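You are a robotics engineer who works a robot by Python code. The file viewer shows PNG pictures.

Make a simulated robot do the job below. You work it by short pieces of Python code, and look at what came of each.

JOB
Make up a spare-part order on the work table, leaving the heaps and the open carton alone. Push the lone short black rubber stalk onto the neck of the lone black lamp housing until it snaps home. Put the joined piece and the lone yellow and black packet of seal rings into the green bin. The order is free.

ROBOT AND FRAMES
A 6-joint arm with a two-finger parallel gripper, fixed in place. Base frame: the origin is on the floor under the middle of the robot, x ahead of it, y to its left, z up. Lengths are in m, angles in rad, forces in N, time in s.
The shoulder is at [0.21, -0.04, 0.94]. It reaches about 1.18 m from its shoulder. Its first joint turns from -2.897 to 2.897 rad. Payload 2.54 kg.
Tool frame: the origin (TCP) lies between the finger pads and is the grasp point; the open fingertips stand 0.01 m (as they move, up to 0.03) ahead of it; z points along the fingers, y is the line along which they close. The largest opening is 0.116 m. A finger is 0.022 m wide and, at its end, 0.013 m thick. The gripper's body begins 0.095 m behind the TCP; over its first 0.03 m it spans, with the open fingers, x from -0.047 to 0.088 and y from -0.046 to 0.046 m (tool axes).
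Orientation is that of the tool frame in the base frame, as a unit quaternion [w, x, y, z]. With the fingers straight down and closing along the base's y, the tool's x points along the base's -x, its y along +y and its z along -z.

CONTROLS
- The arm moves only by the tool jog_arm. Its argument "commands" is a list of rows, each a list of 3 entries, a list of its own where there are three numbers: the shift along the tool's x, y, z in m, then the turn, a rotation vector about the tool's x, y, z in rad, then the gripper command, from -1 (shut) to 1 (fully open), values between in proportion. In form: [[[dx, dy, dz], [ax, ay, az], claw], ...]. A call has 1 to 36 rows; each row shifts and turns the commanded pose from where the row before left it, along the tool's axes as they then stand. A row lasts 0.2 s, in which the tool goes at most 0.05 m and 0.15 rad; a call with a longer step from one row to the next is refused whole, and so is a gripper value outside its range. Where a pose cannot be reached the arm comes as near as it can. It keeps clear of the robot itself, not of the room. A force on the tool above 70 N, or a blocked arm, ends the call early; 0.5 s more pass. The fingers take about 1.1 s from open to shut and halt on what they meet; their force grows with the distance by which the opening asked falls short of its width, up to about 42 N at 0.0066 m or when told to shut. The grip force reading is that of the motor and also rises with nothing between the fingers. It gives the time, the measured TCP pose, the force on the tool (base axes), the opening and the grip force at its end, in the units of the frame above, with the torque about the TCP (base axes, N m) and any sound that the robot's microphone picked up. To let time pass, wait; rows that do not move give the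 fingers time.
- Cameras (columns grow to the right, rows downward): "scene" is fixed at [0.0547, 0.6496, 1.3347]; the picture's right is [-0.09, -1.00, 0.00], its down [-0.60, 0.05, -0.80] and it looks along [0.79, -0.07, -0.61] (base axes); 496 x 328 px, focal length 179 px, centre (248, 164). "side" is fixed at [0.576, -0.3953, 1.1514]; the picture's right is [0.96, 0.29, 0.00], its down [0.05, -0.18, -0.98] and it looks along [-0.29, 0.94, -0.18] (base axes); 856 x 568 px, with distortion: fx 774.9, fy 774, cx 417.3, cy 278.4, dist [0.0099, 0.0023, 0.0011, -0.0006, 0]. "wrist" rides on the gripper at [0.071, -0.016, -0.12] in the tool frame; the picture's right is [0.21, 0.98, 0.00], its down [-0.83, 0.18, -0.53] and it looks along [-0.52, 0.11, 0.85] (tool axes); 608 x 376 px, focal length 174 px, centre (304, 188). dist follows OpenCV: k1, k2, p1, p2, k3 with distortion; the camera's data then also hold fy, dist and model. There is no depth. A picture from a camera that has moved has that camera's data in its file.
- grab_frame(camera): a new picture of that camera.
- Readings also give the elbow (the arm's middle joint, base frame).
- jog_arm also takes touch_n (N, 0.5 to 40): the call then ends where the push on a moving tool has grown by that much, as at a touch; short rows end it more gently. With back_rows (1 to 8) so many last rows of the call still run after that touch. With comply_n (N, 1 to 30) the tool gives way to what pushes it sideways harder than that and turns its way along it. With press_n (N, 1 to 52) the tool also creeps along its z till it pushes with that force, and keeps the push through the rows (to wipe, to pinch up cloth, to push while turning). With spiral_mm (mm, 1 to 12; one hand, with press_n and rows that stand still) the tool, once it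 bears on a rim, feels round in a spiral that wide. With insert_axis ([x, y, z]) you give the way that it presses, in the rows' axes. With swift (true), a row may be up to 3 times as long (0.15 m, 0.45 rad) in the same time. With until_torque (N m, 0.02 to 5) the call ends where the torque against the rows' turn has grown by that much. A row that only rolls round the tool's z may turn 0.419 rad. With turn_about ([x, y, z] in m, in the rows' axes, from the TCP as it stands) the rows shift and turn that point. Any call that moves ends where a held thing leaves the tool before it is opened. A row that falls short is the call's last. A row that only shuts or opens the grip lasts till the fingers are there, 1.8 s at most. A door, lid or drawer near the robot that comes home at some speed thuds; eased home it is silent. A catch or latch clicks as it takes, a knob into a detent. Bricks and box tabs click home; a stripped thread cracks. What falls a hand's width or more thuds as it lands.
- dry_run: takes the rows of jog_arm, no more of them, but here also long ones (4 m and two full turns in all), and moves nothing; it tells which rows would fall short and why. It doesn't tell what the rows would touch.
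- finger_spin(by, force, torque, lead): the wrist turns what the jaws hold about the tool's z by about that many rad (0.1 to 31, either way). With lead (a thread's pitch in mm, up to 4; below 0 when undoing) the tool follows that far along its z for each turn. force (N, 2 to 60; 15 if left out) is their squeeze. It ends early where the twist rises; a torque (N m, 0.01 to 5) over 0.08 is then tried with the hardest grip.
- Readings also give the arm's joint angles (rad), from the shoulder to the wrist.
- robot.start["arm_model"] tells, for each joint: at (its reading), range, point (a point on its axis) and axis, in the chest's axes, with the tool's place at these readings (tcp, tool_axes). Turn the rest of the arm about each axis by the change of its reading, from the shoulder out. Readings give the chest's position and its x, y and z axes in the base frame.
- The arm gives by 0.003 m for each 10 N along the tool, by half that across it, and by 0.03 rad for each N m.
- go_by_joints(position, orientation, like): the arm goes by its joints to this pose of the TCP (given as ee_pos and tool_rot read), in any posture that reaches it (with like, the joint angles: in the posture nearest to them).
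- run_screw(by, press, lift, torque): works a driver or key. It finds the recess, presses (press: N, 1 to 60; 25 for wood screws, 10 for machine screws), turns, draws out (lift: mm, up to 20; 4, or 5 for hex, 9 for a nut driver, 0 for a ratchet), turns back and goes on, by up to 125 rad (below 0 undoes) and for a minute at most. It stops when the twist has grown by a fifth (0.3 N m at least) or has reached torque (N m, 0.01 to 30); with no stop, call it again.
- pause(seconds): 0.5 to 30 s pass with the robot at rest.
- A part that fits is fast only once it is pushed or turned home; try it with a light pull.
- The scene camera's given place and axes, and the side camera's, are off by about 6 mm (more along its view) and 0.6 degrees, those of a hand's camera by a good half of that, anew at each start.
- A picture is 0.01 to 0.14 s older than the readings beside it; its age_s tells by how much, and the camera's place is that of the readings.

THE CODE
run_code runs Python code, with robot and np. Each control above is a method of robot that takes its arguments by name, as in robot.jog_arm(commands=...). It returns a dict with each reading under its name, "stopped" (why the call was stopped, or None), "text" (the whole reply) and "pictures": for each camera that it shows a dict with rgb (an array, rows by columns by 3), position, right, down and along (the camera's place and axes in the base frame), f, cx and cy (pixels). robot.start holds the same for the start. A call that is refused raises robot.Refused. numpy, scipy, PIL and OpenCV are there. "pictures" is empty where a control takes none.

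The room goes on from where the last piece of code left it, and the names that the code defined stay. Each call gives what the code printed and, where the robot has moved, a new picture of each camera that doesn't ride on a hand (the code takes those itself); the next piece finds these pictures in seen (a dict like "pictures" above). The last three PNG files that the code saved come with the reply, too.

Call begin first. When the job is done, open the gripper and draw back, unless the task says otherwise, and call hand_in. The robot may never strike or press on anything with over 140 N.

Request:
begin()

```text
The code runs in /workdir/runs/start0.
clock: 0.0
ee_pos: [0.4804, 0.0803, 1.1367]
tool_rot: [0.0, -0.002, 1.0, 0.0]
contact_force: [0.1, 0.7, -0.3]
ft_torque: [-0.03, 0.0, 0.0]
width: 0.1159
gripper_force: 0.0
joint angles: [-0.421, -0.461, 0.0, 1.459, 0.0, 1.569, 0.421]
elbow: [0.03, -0.1191, 1.3388]
chest position: [0.2115, -0.0007, 0.9387]
chest axes: [[1.0, 0.0004, -0.0005], [-0.0004, 1.0, 0.0002], [0.0005, -0.0002, 1.0]]
at 0 s; pictures: scene, side
```

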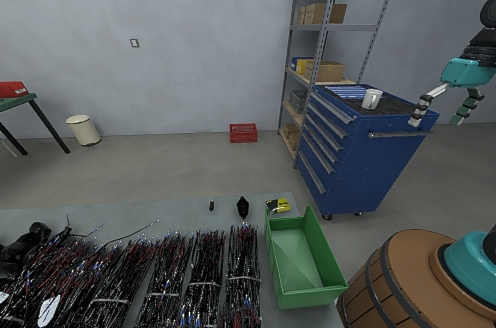

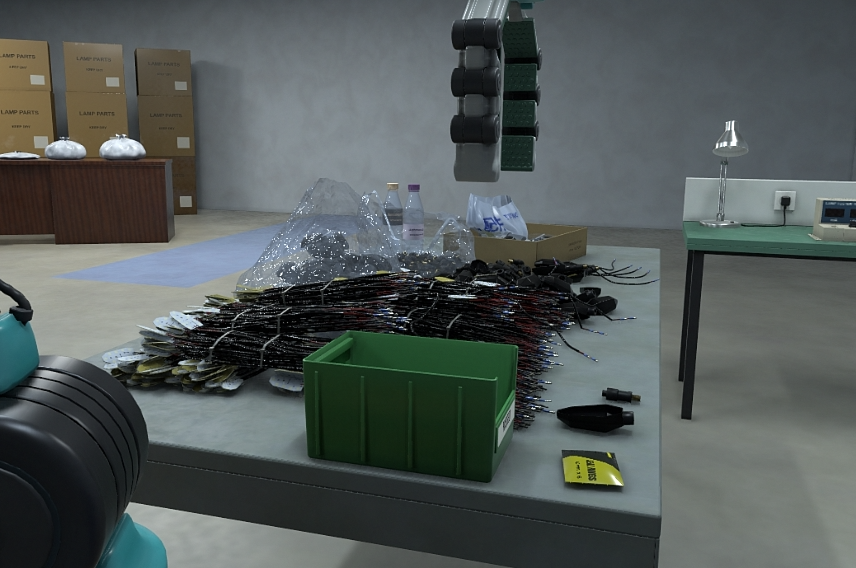

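```python
from PIL import Image
import cv2
print({k:(v if k not in('pictures',) else list(v.keys())) for k,v in robot.start.items()})
for c,p in robot.start['pictures'].items():
    print(c,{k:v for k,v in p.items() if k!='rgb'})
r=robot.grab_frame(camera='wrist')
print(r.keys())
p=r['pictures']['wrist']
print({k:v for k,v in p.items() if k!='rgb'})
Image.fromarray(p['rgb']).resize((1216,752),Image.LANCZOS).save('w.png')
s=robot.start['pictures']['side']['rgb']
Image.fromarray(s[360:510,520:680]).resize((1120,1050),Image.BICUBIC).save('s.png')
s=robot.start['pictures']['scene']['rgb']
Image.fromarray(s[180:320,190:360]).resize((1190,980),Image.BICUBIC).save('c.png')
```

```text
{'stopped': None, 'text': 'clock: 0.0\nee_pos: [0.4804, 0.0803, 1.1367]\ntool_rot: [0.0, -0.002, 1.0, 0.0]\ncontact_force: [0.1, 0.7, -0.3]\nft_torque: [-0.03, 0.0, 0.0]\nwidth: 0.1159\ngripper_force: 0.0\njoint angles: [-0.421, -0.461, 0.0, 1.459, 0.0, 1.569, 0.421]\nelbow: [0.03, -0.1191, 1.3388]\nchest position: [0.2115, -0.0007, 0.9387]\nchest axes: [[1.0, 0.0004, -0.0005], [-0.0004, 1.0, 0.0002], [0.0005, -0.0002, 1.0]]', 'clock': 0.0, 'ee_pos': [0.4804, 0.0803, 1.1367], 'tool_rot': [0.0, -0.002, 1.0, 0.0], 'contact_force': [0.1, 0.7, -0.3], 'ft_torque': [-0.03, 0.0, 0.0], 'width': 0.1159, 'gripper_force': 0.0, 'joint angles': [-0.421, -0.461, 0.0, 1.459, 0.0, 1.569, 0.421], 'elbow': [0.03, -0.1191, 1.3388], 'chest position': [0.2115, -0.0007, 0.9387], 'chest axes': [[1.0, 0.0004, -0.0005], [-0.0004, 1.0, 0.0002], [0.0005, -0.0002, 1.0]], 'pictures': ['scene', 'wrist', 'side'], 'arm_model': {'at': [-0.42097, -0.46077, 0.0, 1.45979, 0.00017, 1.56975, 0.42045], 'range': [[-2.86234, 2.86234], [-0.90757, 1.46608], [0.0, 0.0], [0.48869, 2.9147], [-2.86234, 2.86234], [-2.00713, 2.00713], [-3.00197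, 3.00197]], 'point': [[-0.0004, -0.0399, -0.1592], [-0.0005, -0.0398, 0.0008], [-0.0547, -0.0641, 0.1204], [-0.1813, -0.1207, 0.3995], [0.1768, 0.0397, 0.4434], [0.268, 0.0805, 0.4434], [0.2681, 0.0806, 0.3784]], 'axis': [[0.0005, -0.0002, -1.0], [0.0, 0.0, 0.0], [0.0, 0.0, 0.0], [0.0, 0.0, 0.0], [0.9127, 0.4087, 0.0004], [-0.4087, 0.9127, -0.0001], [0.0013, 0.0005, -1.0]], 'slides': [False, False, False, False, False, False, False], 'tcp': [0.2683, 0.0807, 0.1984], 'tool_axes': [[-1.0, -0.0006, -0.0013], [-0.0006, 1.0, 0.0005], [0.0013, 0.0005, -1.0]]}}
scene {'position': array([0.0547, 0.6496, 1.3347]), 'right': array([-0.0872, -0.9962,  0.    ]), 'down': array([-0.6029,  0.0528, -0.7961]), 'along': array([ 0.7931, -0.0694, -0.6052]), 'f': 179.4, 'cx': 248.0, 'cy': 164.0, 'age_s': 0.11}
wrist {'position': array([0.4095, 0.0637, 1.2559]), 'right': array([-0.2144,  0.9768,  0.0014]), 'down': array([0.8263, 0.1806, 0.5335]), 'along': array([ 0.5208,  0.1155, -0.8458]), 'f': 173.5, 'cx': 304.0, 'cy': 188.0, 'age_s': 0.023}
side {'position': array([ 0.576 , -0.3953,  1.1514]), 'right': array([0.9564, 0.2922, 0.    ]), 'down': array([ 0.0539, -0.1765, -0.9828]), 'along': array([-0.2872,  0.9399, -0.1845]), 'f': 774.9, 'cx': 417.3, 'cy': 278.4, 'fy': 774.0, 'dist': array([ 0.0099,  0.0023,  0.0011, -0.0006,  0.    ]), 'model': 'radial', 'age_s': 0.098}
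dict_keys(['stopped', 'text', 'taken', 'pictures'])
{'position': array([0.4095, 0.0637, 1.2559]), 'right': array([-0.2144,  0.9768,  0.0014]), 'down': array([0.8263, 0.1806, 0.5335]), 'along': array([ 0.5208,  0.1155, -0.8458]), 'f': 173.5, 'cx': 304.0, 'cy': 188.0, 'age_s': 0.023}
at 0 s; pictures: w.png, s.png, c.png
```

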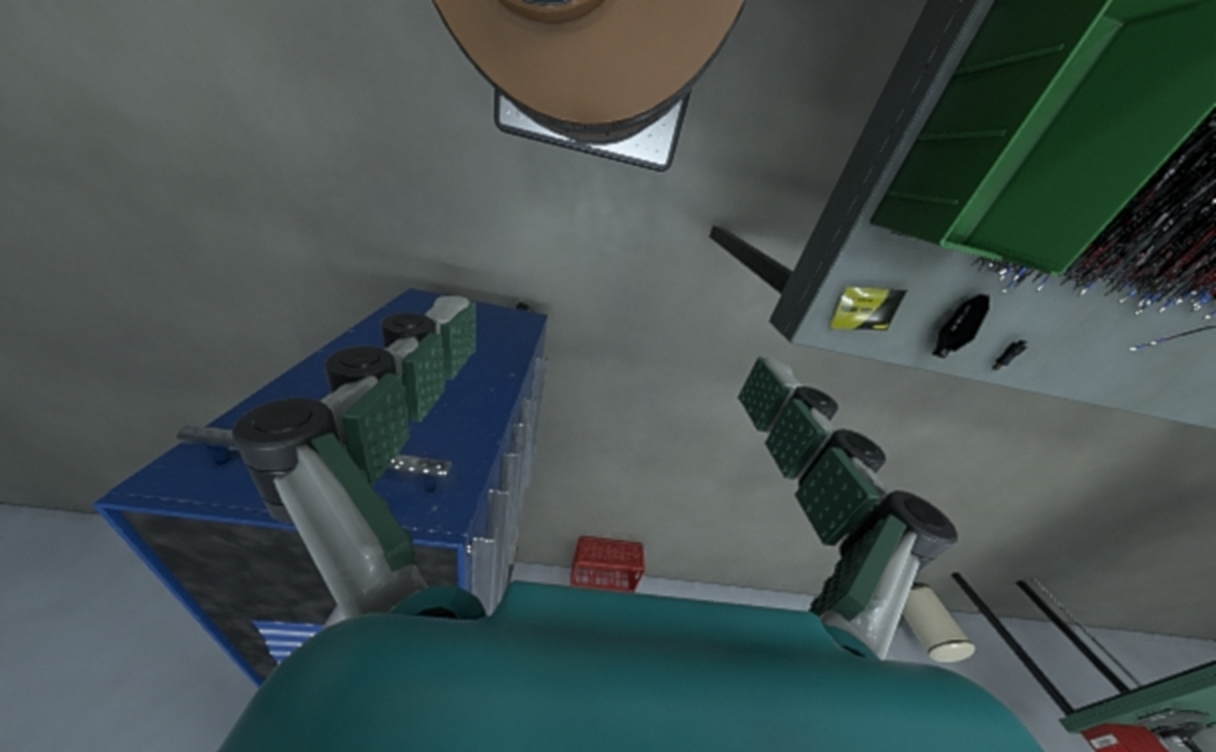

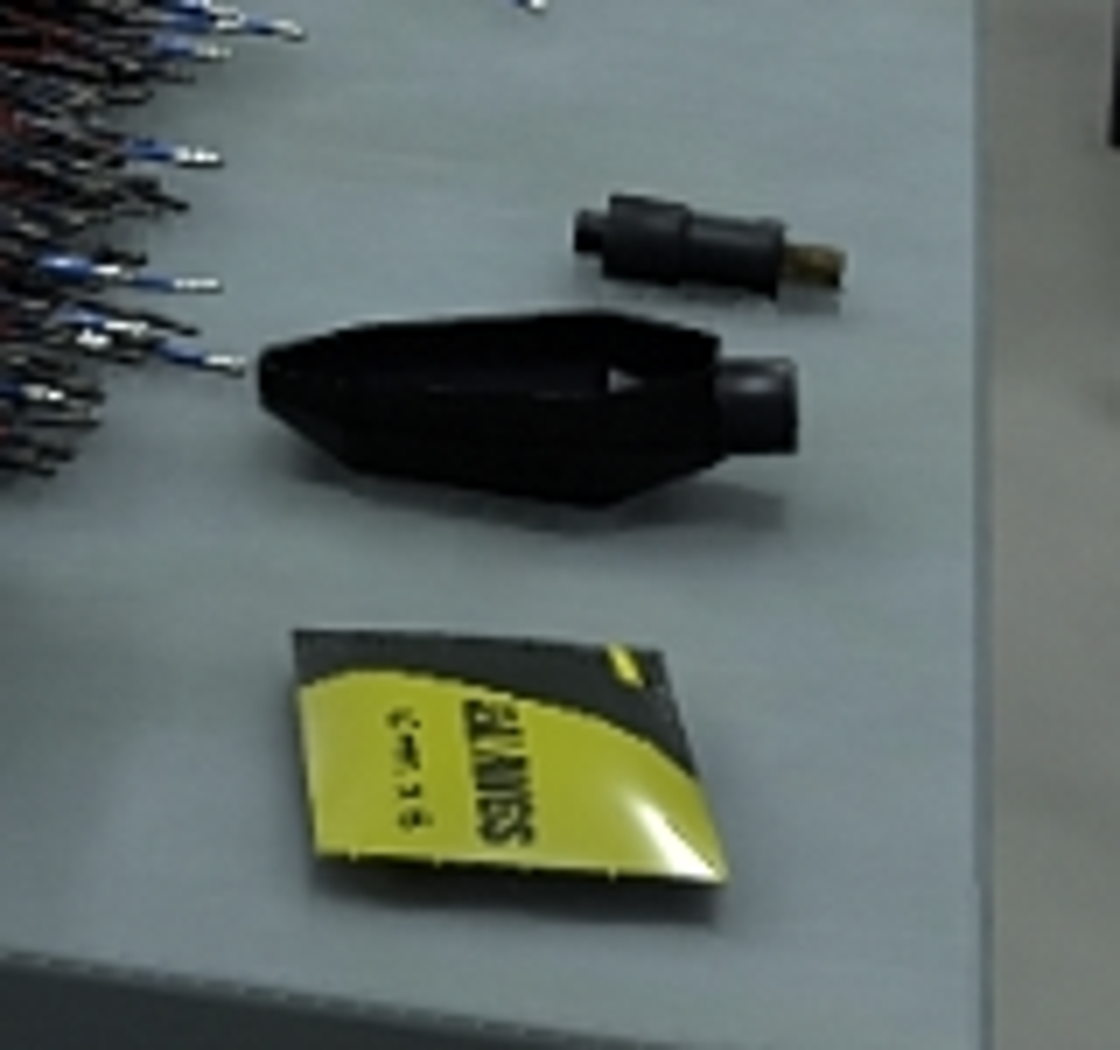

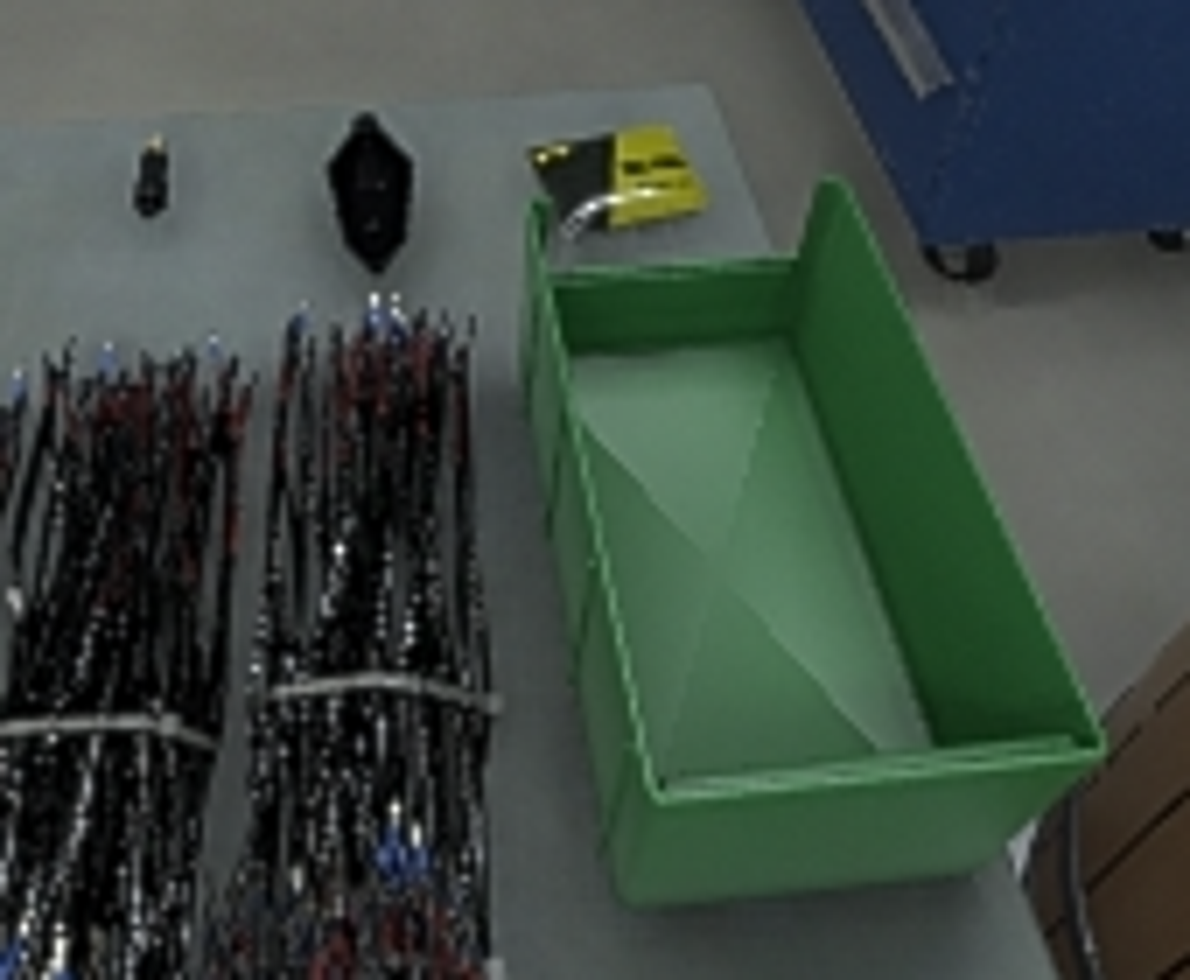

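```python
from scipy.spatial.transform import Rotation as Rot
np.set_printoptions(precision=4,suppress=True)
def ray(p,u,v):
    fx=p['f']; fy=p.get('fy',fx)
    if 'dist' in p:
        K=np.array([[fx,0,p['cx']],[0,fy,p['cy']],[0,0,1.]])
        x,y=cv2.undistortPoints(np.array([[[u,v]]],float),K,np.array(p['dist'],float))[0,0]
    else:
        x=(u-p['cx'])/fx; y=(v-p['cy'])/fy
    d=np.array(p['along'])+x*np.array(p['right'])+y*np.array(p['down'])
    return np.array(p['position']),d/np.linalg.norm(d)
def tri(*rs):
    A=np.zeros((3,3));b=np.zeros(3)
    for o,d in rs:
        M=np.eye(3)-np.outer(d,d);A+=M;b+=M@o
    x=np.linalg.solve(A,b)
    return x,[round(float(np.linalg.norm(np.cross(x-o,d))),4) for o,d in rs]
def onz(p,u,v,z):
    o,d=ray(p,u,v);return o+d*(z-o[2])/d[2]
def proj(p,X):
    d=np.array(X)-np.array(p['position'])
    x=d@np.array(p['right'])/(d@np.array(p['along']));y=d@np.array(p['down'])/(d@np.array(p['along']))
    if 'dist' in p:
        k1,k2,p1,p2,k3=p['dist'];r2=x*x+y*y;k=1+k1*r2+k2*r2*r2
        x,y=x*k+2*p1*x*y+p2*(r2+2*x*x),y*k+p1*(r2+2*y*y)+2*p2*x*y
    return np.array([p['cx']+p['f']*x,p['cy']+p.get('fy',p['f'])*y])
S=robot.start['pictures']['side'];C=robot.start['pictures']['scene'];W=p
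def s_(a,b):return ray(S,520+a/7,360+b/7)
def c_(a,b):return ray(C,190+a/7,180+b/7)
def w_(a,b):return ray(W,a/2,b/2)
print('neck',tri(s_(797,405),c_(365,115),w_(938,355)))
print('tip',tri(s_(260,380),c_(377,270),w_(985,297)))
print('brass',tri(s_(845,268),c_(157,138),w_(995,367)))
print('peg',tri(s_(575,232),c_(149,213),w_(1024,342)))
print('pk1',tri(s_(727,882),c_(670,125),w_(831,329)))
print('pk2',tri(s_(663,652),c_(528,147),w_(888,329)))
print('pk3',tri(s_(293,632),c_(563,240),w_(907,290)))
print('pk4',tri(s_(316,852),c_(708,207),w_(846,287)))
print('corner',tri(ray(S,661,517),c_(705,85),w_(793,342)))
print('bin fr',tri(ray(S,497,378),c_(830,178),w_(944,243)))
print('bin fl',tri(ray(S,518,345),c_(537,200),w_(1061,272)))
print('bin br',tri(ray(S,304,360),c_(1102,748)))
print('bin bl',tri(ray(S,348,331),c_(658,797)))
```

```text
neck (array([0.5615, 0.6293, 0.7777]), [0.0037, 0.003, 0.0061])
tip (array([0.4614, 0.6305, 0.7718]), [0.0025, 0.0011, 0.0026])
brass (array([0.5667, 0.7533, 0.7641]), [0.0054, 0.0029, 0.0077])
peg (array([0.5128, 0.7542, 0.7666]), [0.0034, 0.001, 0.0039])
pk1 (array([0.5569, 0.4476, 0.7629]), [0.0033, 0.0023, 0.0027])
pk2 (array([0.5417, 0.5353, 0.7643]), [0.0041, 0.002, 0.0056])
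pk3 (array([0.479 , 0.5261, 0.762 ]), [0.0035, 0.0005, 0.0032])
pk4 (array([0.494, 0.439, 0.761]), [0.0027, 0.0008, 0.0034])
corner (array([0.597 , 0.4118, 0.7497]), [0.0034, 0.0012, 0.0039])
bin fr (array([0.4136, 0.4226, 0.8806]), [0.0056, 0.0007, 0.0061])
bin fl (array([0.4124, 0.5604, 0.8833]), [0.0064, 0.0014, 0.0054])
bin br (array([0.1848, 0.4203, 0.884 ]), [0.0001, 0.0001])
bin bl (array([0.1841, 0.5617, 0.8847]), [0.0002, 0.0002])
at 0 s; pictures: none, as the robot has not moved
```

```python
import time
st={'r':robot.start,'g':1.0}
def Rq(q): return Rot.from_quat([q[1],q[2],q[3],q[0]])
def qR(R):
    x,y,z,w=R.as_quat();return [float(w),float(x),float(y),float(z)]
def cur(): return np.array(st['r']['ee_pos']),Rq(st['r']['tool_rot'])
def show(r):
    print('t',r['clock'],'p',r['ee_pos'],'q',r['tool_rot'],'F',r['contact_force'],'T',r['ft_torque'],'w',r['width'],'gf',r['gripper_force'],'stop',r['stopped'])
    for l in r['text'].split('\n'):
        if l.split(':')[0] not in('clock','ee_pos','tool_rot','contact_force','ft_torque','width','gripper_force','joint angles','elbow','chest position','chest axes'): print('   >',l)
def jog(rows,quiet=False,**k):
    r=robot.jog_arm(commands=rows,**k);st['r']=r;st['g']=rows[-1][2]
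    if not quiet: show(r)
    return r
def rows_to(P,R=None,g=None,step=0.03,astep=0.12,frm=None,n=None):
    p0,R0=cur() if frm is None else frm
    if R is None:R=R0
    if g is None:g=st['g']
    P=np.array(P,float);rv=(R0.inv()*R).as_rotvec()
    if n is None:n=int(max(1,np.ceil(np.linalg.norm(P-p0)/step),np.ceil(np.linalg.norm(rv)/astep)))
    rows=[]
    for i in range(n):
        Ri=R0*Rot.from_rotvec(rv*i/n)
        rows.append([Ri.inv().apply((P-p0)/n).tolist(),(rv/n).tolist(),float(g)])
    return rows
def go(P,R=None,g=None,step=0.03,astep=0.12,quiet=False,**k):
    rows=rows_to(P,R,g,step,astep)
    while rows:
        r=jog(rows[:36],quiet=quiet,**k);rows=rows[36:]
        if r['stopped']:break
    return r
def grip(g,n=1,quiet=False):
    return jog([[[0,0,0],[0,0,0],float(g)]]*n,quiet=quiet)
def gw(w): return 2*w/0.116-1
R0=Rot.from_matrix(np.diag([-1,1,-1.]))
def Rd(yaw=0,pitch=0):
    # yaw about base z; pitch about the tool's y
    return Rot.from_euler('z',yaw,degrees=True)*R0*Rot.from_euler('y',pitch,degrees=True)
def cam(c): return robot.grab_frame(camera=c)['pictures'][c]
def crop(p,x0,y0,x1,y1,s,name=None,gam=1.0):
    a=p['rgb'][y0:y1,x0:x1].astype(float)/255
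    a=(a**gam*255).astype(np.uint8)
    im=Image.fromarray(a).resize((int((x1-x0)*s),int((y1-y0)*s)),Image.BICUBIC)
    if name: im.save(name)
    return im
def dry(rows):
    r=robot.dry_run(commands=rows);print(r['text'])
dry(rows_to([0.45,0.08,1.12],Rd(90)))
go([0.45,0.08,1.12],Rd(90))
print(st['r']['joint angles'])
ims=[];FP={}
for w in (0.116,0.07,0.04,0.02,0.0):
    grip(gw(w))
    FP[w]=(cam('side'),cam('wrist'),st['r'])
    ims.append(crop(FP[w][0],300,0,620,260,1.6))
print(proj(FP[0.0][0],st['r']['ee_pos']))
M=Image.new('RGB',(512*3,416*2))
for i,im in enumerate(ims):M.paste(im,(512*(i%3),416*(i//3)))
M.save('m.png')
crop(FP[0.0][1],0,0,608,376,2,'w.png')
```

```text
every row is in reach
t 3.7 p [0.4492, 0.0806, 1.1208] q [-0.002, -0.705, 0.709, 0.001] F [0.3, 0.0, -0.9] T [-0.02, -0.01, 0.03] w 0.1159 gf 0.0 stop None
   > joints allow a turn about the tool's z of: [4.014, -1.92]
[-0.464, -0.531, 0.0, 1.464, 0.002, 1.573, -1.1]
t 4.2 p [0.447, 0.0805, 1.1213] q [-0.002, -0.705, 0.709, 0.001] F [0.7, -0.2, 1.0] T [0.01, 0.03, 0.01] w 0.1159 gf 0.0 stop None
   > mean force: [0.3, 0.03, 0.13]
   > joints allow a turn about the tool's z of: [4.014, -1.92]
t 5.6 p [0.4473, 0.0809, 1.1216] q [0.002, -0.705, 0.709, -0.002] F [0.2, -0.2, -1.1] T [0.0, 0.04, -0.04] w 0.07 gf 0.1 stop None
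   > mean force: [-0.1, 0.09, 0.13]
   > joints allow a turn about the tool's z of: [4.014, -1.92]
t 7.0 p [0.4481, 0.0798, 1.1214] q [0.001, -0.705, 0.709, -0.001] F [-0.2, 0.1, 0.2] T [-0.03, 0.02, -0.01] w 0.0399 gf 0.2 stop None
   > mean force: [0.03, 0.01, 0.0]
   > joints allow a turn about the tool's z of: [4.014, -1.92]
t 7.8 p [0.4476, 0.0797, 1.1215] q [0.001, -0.705, 0.709, -0.001] F [-0.1, 0.2, 0.1] T [-0.02, 0.0, -0.04] w 0.02 gf 0.1 stop None
   > mean force: [0.11, -0.02, -0.06]
   > joints allow a turn about the tool's z of: [4.014, -1.92]
t 8.6 p [0.4482, 0.0794, 1.1216] q [0.001, -0.705, 0.709, -0.001] F [0.5, -0.4, 0.6] T [0.0, 0.01, -0.01] w 0.0 gf 27.9 stop None
   > mean force: [0.12, 0.02, -0.15]
   > joints allow a turn about the tool's z of: [4.014, -1.92]
[443.4361 181.1417]
at 9 s; pictures: scene, side, m.png, w.png
```

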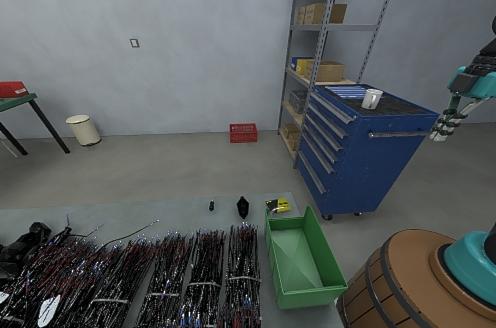

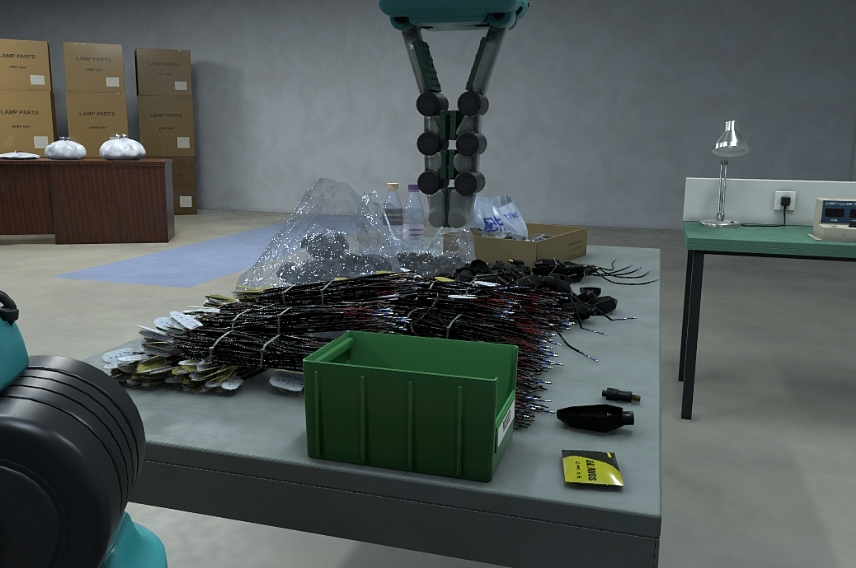

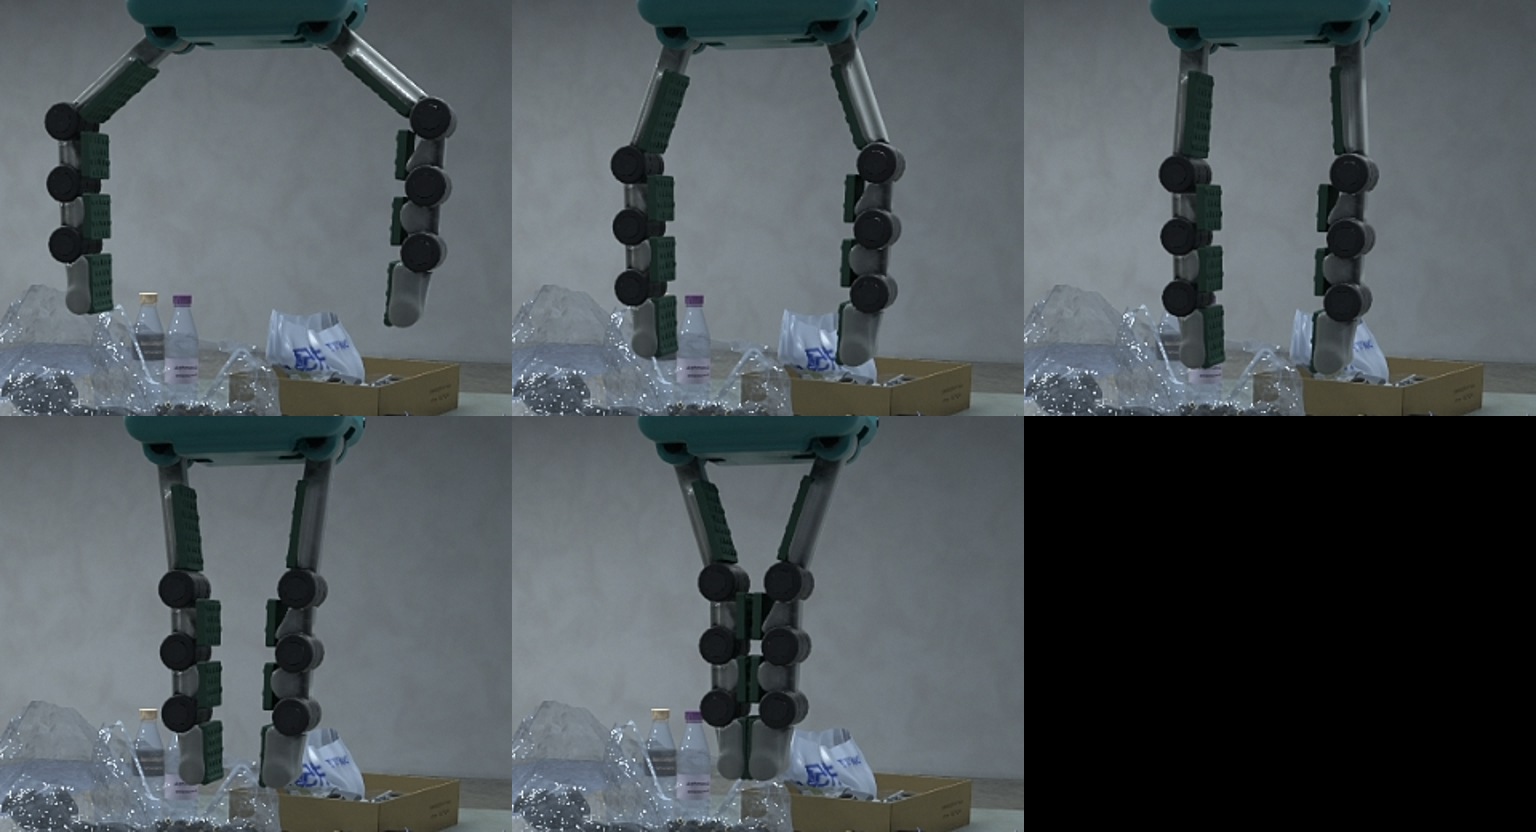

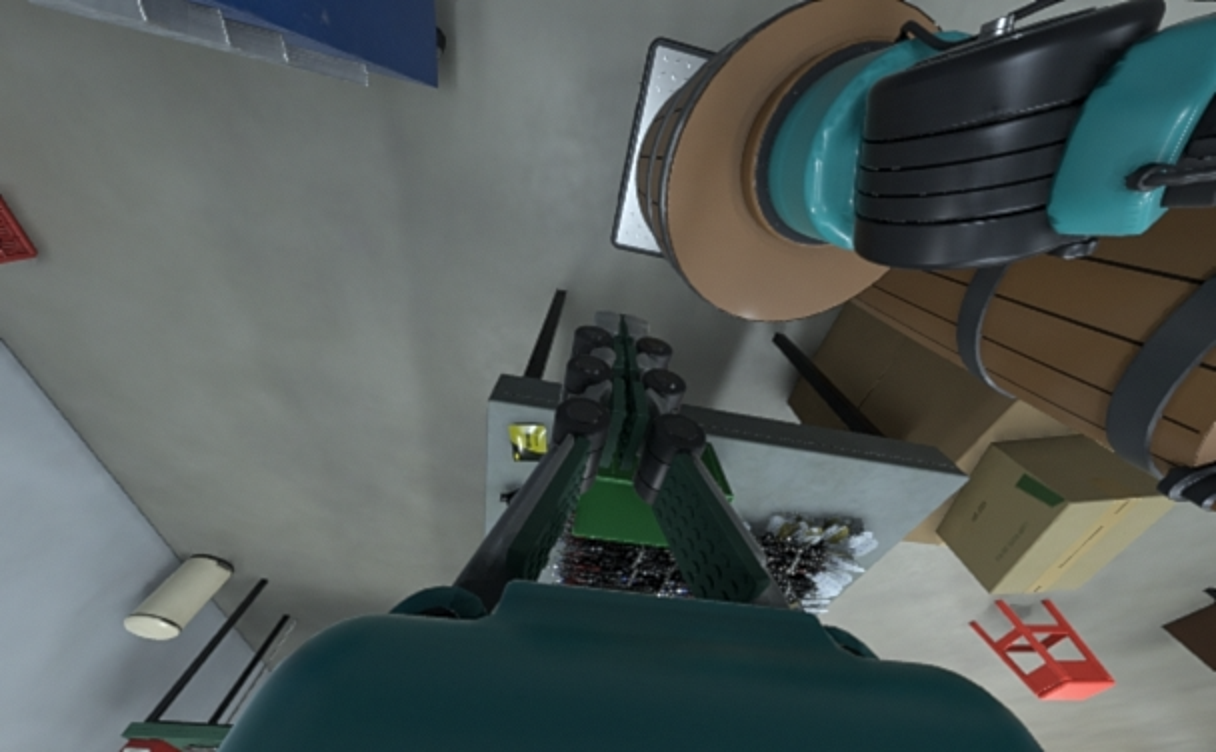

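```python
grip(1.0)
dry(rows_to([0.56,0.66,1.02],Rd(180)))
go([0.56,0.66,1.02],Rd(180))
go([0.56,0.68,0.86],Rd(180))
print(st['r']['joint angles'],st['r']['elbow'])
A1=cam('wrist')
crop(A1,0,0,608,376,2,'w.png')
crop(A1,200,100,420,280,6,'w2.png',gam=0.6)
```

```text
t 10.2 p [0.4476, 0.0795, 1.1211] q [0.002, -0.704, 0.71, 0.0] F [-0.2, 0.2, -0.6] T [0.0, -0.01, 0.04] w 0.1157 gf 0.1 stop None
   > mean force: [0.04, -0.06, -0.18]
   > joints allow a turn about the tool's z of: [4.014, -1.92]
every row is in reach
t 15.3 p [0.5584, 0.6589, 1.0178] q [0.001, 1.0, 0.001, -0.002] F [-0.1, -0.8, 0.0] T [0.01, 0.0, 0.0] w 0.1157 gf 0.1 stop None
   > joints allow a turn about the tool's z of: [4.887, -0.873]
t 17.0 p [0.5611, 0.6819, 0.8606] q [0.002, 1.0, 0.001, 0.001] F [0.4, -0.8, 0.4] T [0.01, 0.01, 0.01] w 0.1157 gf 0.1 stop None
   > joints allow a turn about the tool's z of: [4.887, -0.873]
[-1.119, 0.829, 0.0, 1.913, -0.005, 1.569, -2.025] [0.3518, 0.2566, 1.2403]
at 17 s; pictures: scene, side, w.png, w2.png
```

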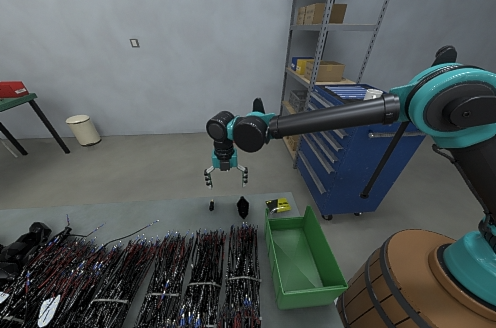

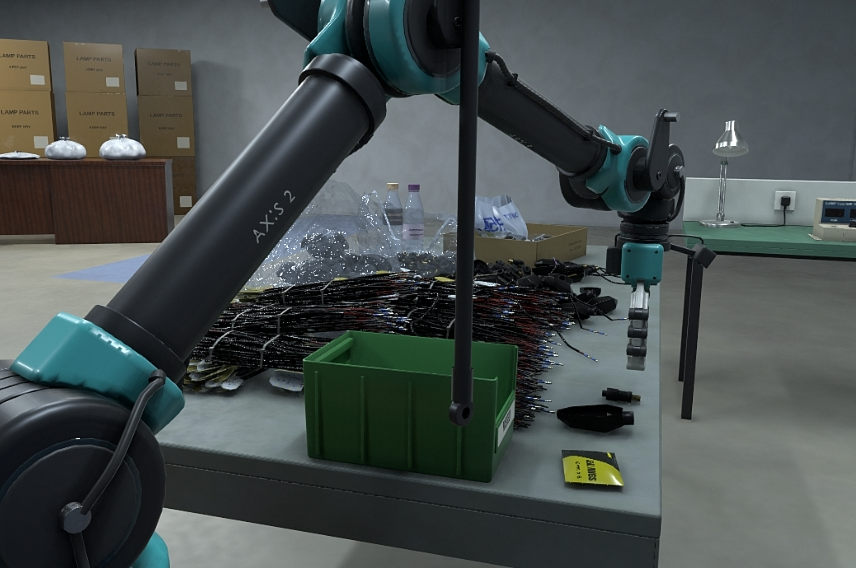

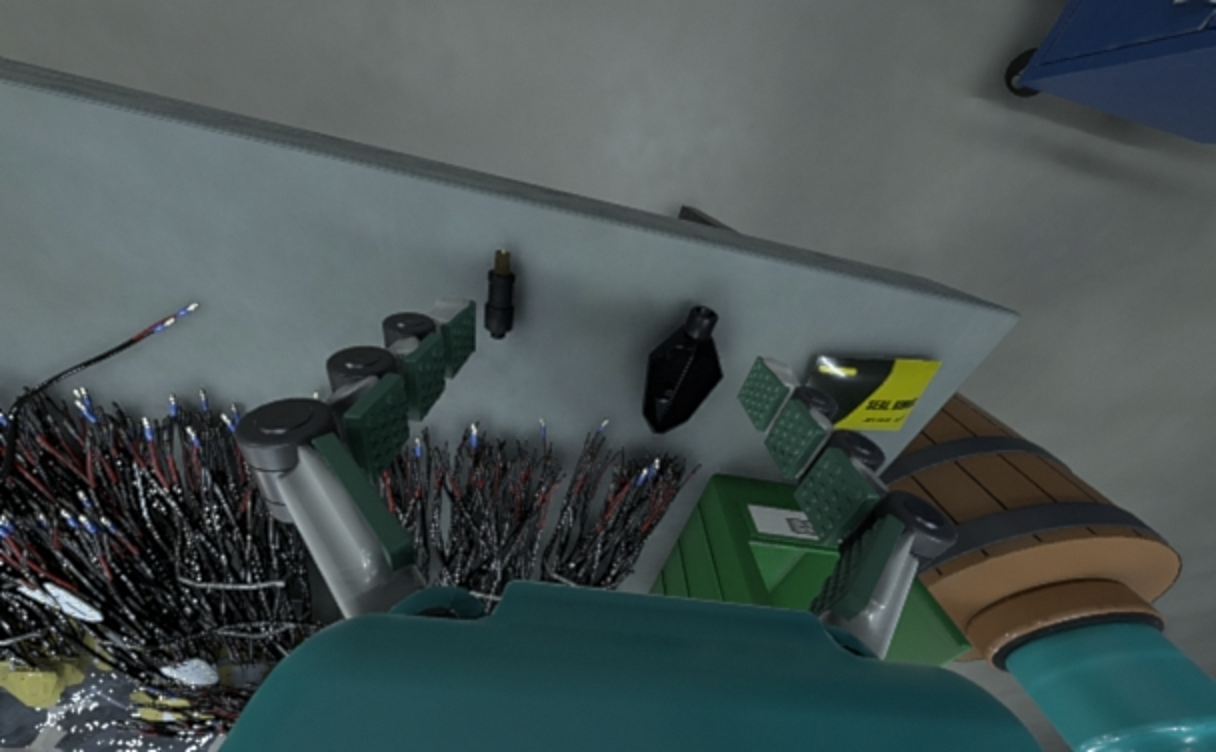

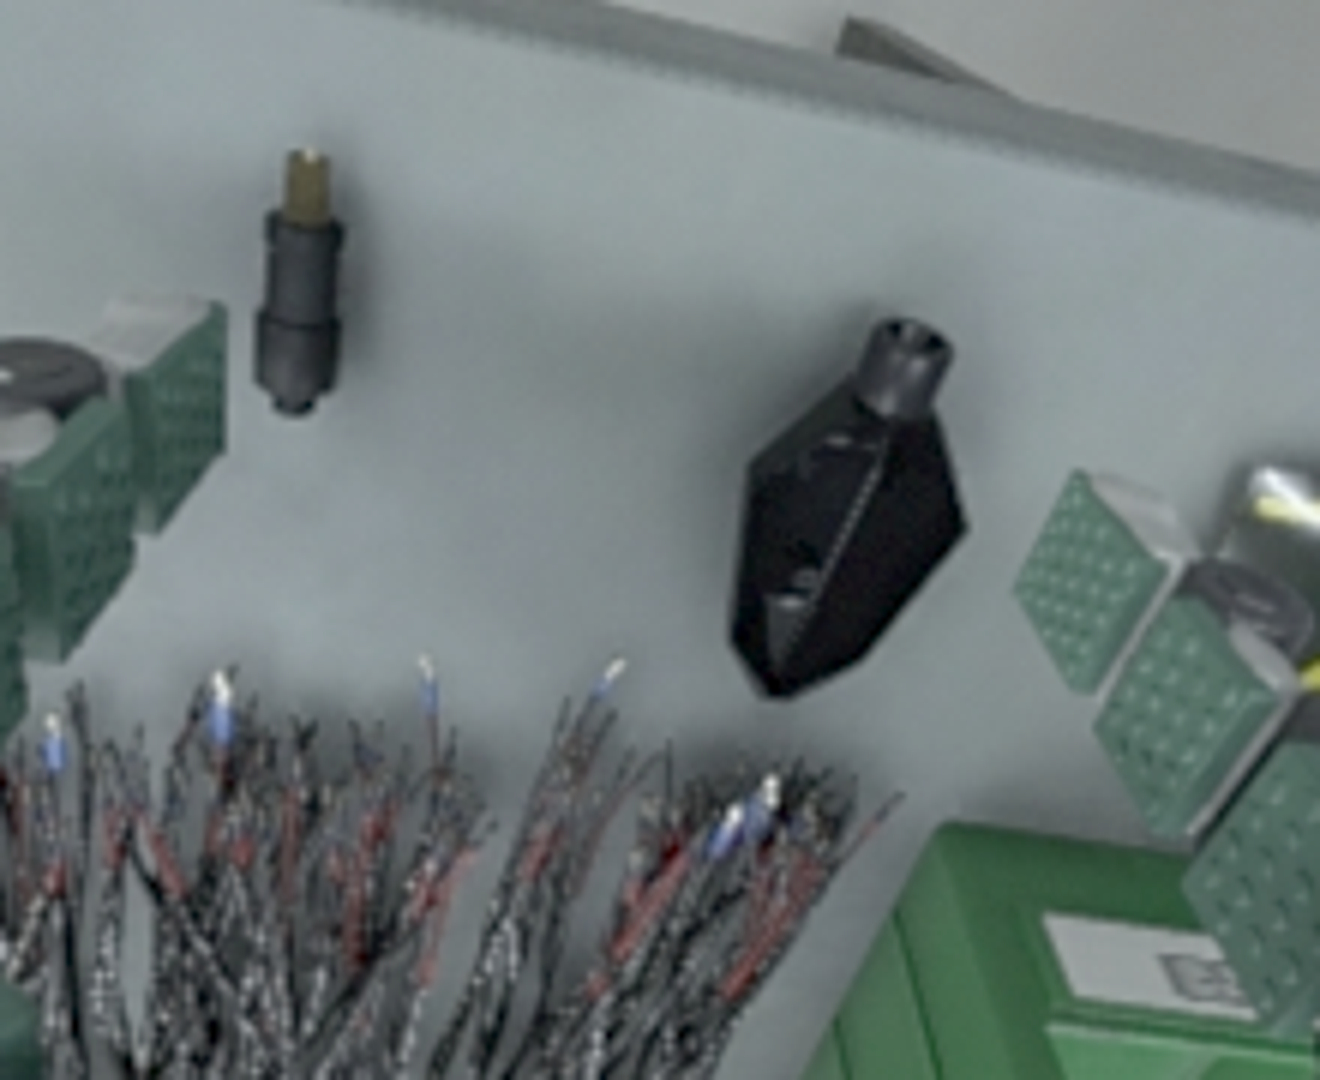

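```python
print('rod end',tri(ray(seen['side'],461,415),ray(seen['scene'],366,192)))
def w1(a,b):return ray(A1,200+a/6,100+b/6)
print('neck',tri(s_(797,405),w1(912,338)))
print('brass',tri(s_(845,268),w1(308,155)))
print('peg',tri(s_(575,232),w1(293,405)))
def camavg(c='wrist',n=4):
    ps=[cam(c) for i in range(n)]
    p=dict(ps[-1]);p['rgb']=np.mean([q['rgb'].astype(float) for q in ps],0);return p
def around(p,X,hw,hh,s,name=None,gam=0.6):
    u,v=proj(p,X);H,Wd=p['rgb'].shape[:2]
    x0=int(np.clip(u-hw,0,Wd-2*hw));y0=int(np.clip(v-hh,0,H-2*hh))
    print(name,'origin',x0,y0,'scale',s)
    return crop(p,x0,y0,x0+2*hw,y0+2*hh,s,name,gam)
go([0.53,0.63,0.86],Rd(180))
go([0.52,0.63,0.795],Rd(180),step=0.015)
robot.pause(seconds=0.5)
A2=camavg()
around(A2,[0.52,0.63,0.775],70,70,8,'a2.png',0.5)
dry(rows_to([0.55,0.63,0.80],Rd(180,-45)))
print(Rd(180,-45).as_matrix())
```

```text
rod end (array([0.4261, 0.2323, 0.9098]), [0.002, 0.002])
neck (array([0.5662, 0.6202, 0.7804]), [0.001, 0.001])
brass (array([0.5727, 0.7457, 0.7661]), [0.0005, 0.0005])
peg (array([0.5174, 0.7455, 0.7681]), [0.001, 0.001])
t 18.1 p [0.5299, 0.6312, 0.858] q [-0.001, 1.0, 0.0, -0.001] F [0.0, 0.1, 0.0] T [0.01, 0.01, -0.02] w 0.1157 gf 0.1 stop None
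   > joints allow a turn about the tool's z of: [4.887, -0.873]
t 19.6 p [0.5185, 0.6266, 0.7964] q [-0.002, 1.0, 0.0, 0.0] F [0.2, -0.1, -0.3] T [0.01, 0.01, 0.0] w 0.1157 gf 0.0 stop None
   > joints allow a turn about the tool's z of: [4.887, -0.873]
a2.png origin 231 101 scale 8
every row is in reach
[[ 0.7071 -0.     -0.7071]
 [-0.     -1.      0.    ]
 [-0.7071 -0.     -0.7071]]
at 20 s; pictures: scene, side, a2.png
```

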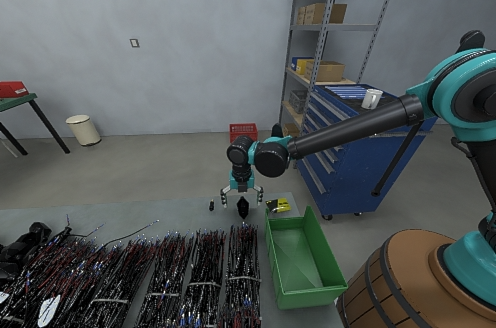

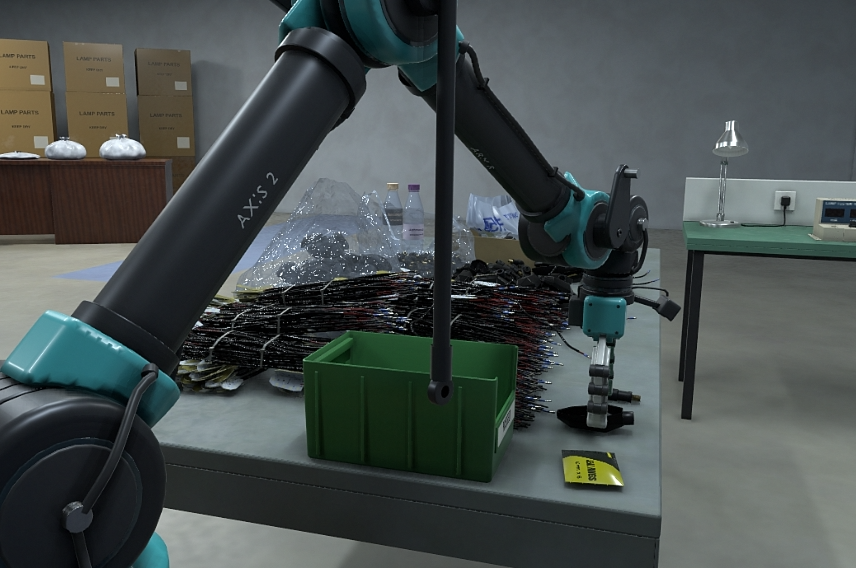

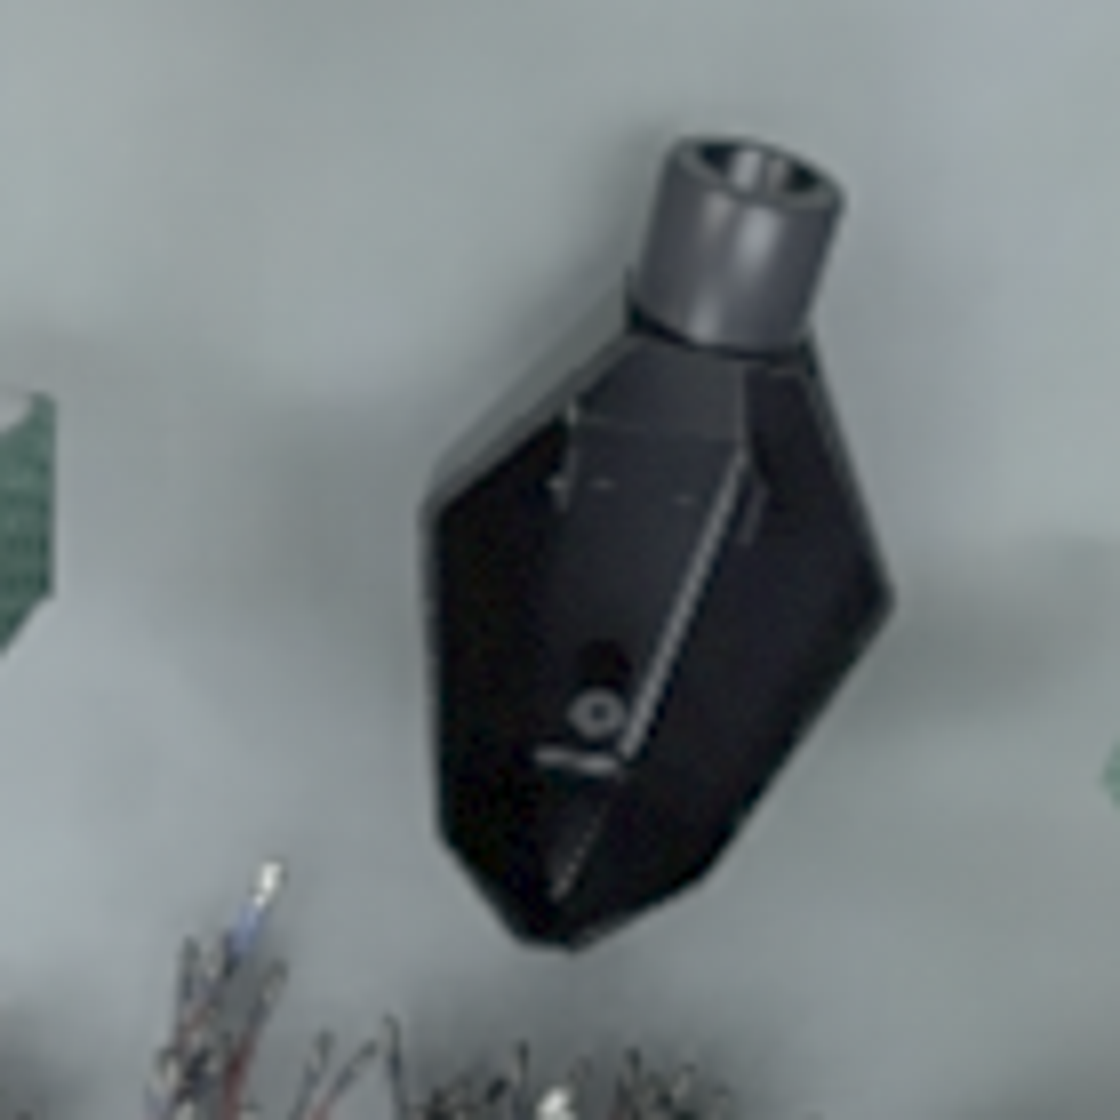

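```python
go([0.54,0.625,0.82],Rd(180),step=0.015)
go([0.55,0.625,0.81],Rd(180,-50),step=0.015,astep=0.08)
go([0.52,0.625,0.79],Rd(180,-50),step=0.01)
robot.pause(seconds=0.5)
A3=camavg()
print(A3['position'],st['r']['joint angles'])
around(A3,[0.54,0.622,0.775],60,60,9,'a3.png',0.5)
crop(A3,0,0,608,376,2,'w.png')
```

```text
t 21.1 p [0.5415, 0.6264, 0.8199] q [-0.001, 1.0, 0.0, -0.001] F [-0.9, -0.1, 0.5] T [0.03, -0.05, 0.0] w 0.1157 gf 0.1 stop None
   > joints allow a turn about the tool's z of: [4.887, -0.873]
t 23.5 p [0.548, 0.6275, 0.812] q [-0.009, 0.919, -0.005, -0.394] F [0.1, -0.1, 0.6] T [0.01, -0.01, 0.02] w 0.1157 gf 0.1 stop None
   > out of reach, approached as far as the arm can: row 11 (row 11: joint 5 at its end (1 is at the shoulder); short by 0.003 m and 0.07 rad)
   > joints allow a turn about the tool's z of: [5.061, -0.873]
t 24.5 p [0.5254, 0.627, 0.7944] q [-0.015, 0.913, -0.007, -0.408] F [0.2, -0.2, 0.4] T [0.03, 0.0, 0.01] w 0.1157 gf 0.2 stop None
   > out of reach, approached as far as the arm can: row 4 (row 4: joint 5 at its end (1 is at the shoulder); short by 0.008 m and 0.035 rad)
   > joints allow a turn about the tool's z of: [4.887, -0.873]
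[0.6637 0.6373 0.8223] [-0.923, 1.044, 0.0, 2.112, 0.744, 2.005, -2.03]
a3.png origin 255 97 scale 9
at 25 s; pictures: scene, side, a3.png, w.png
```

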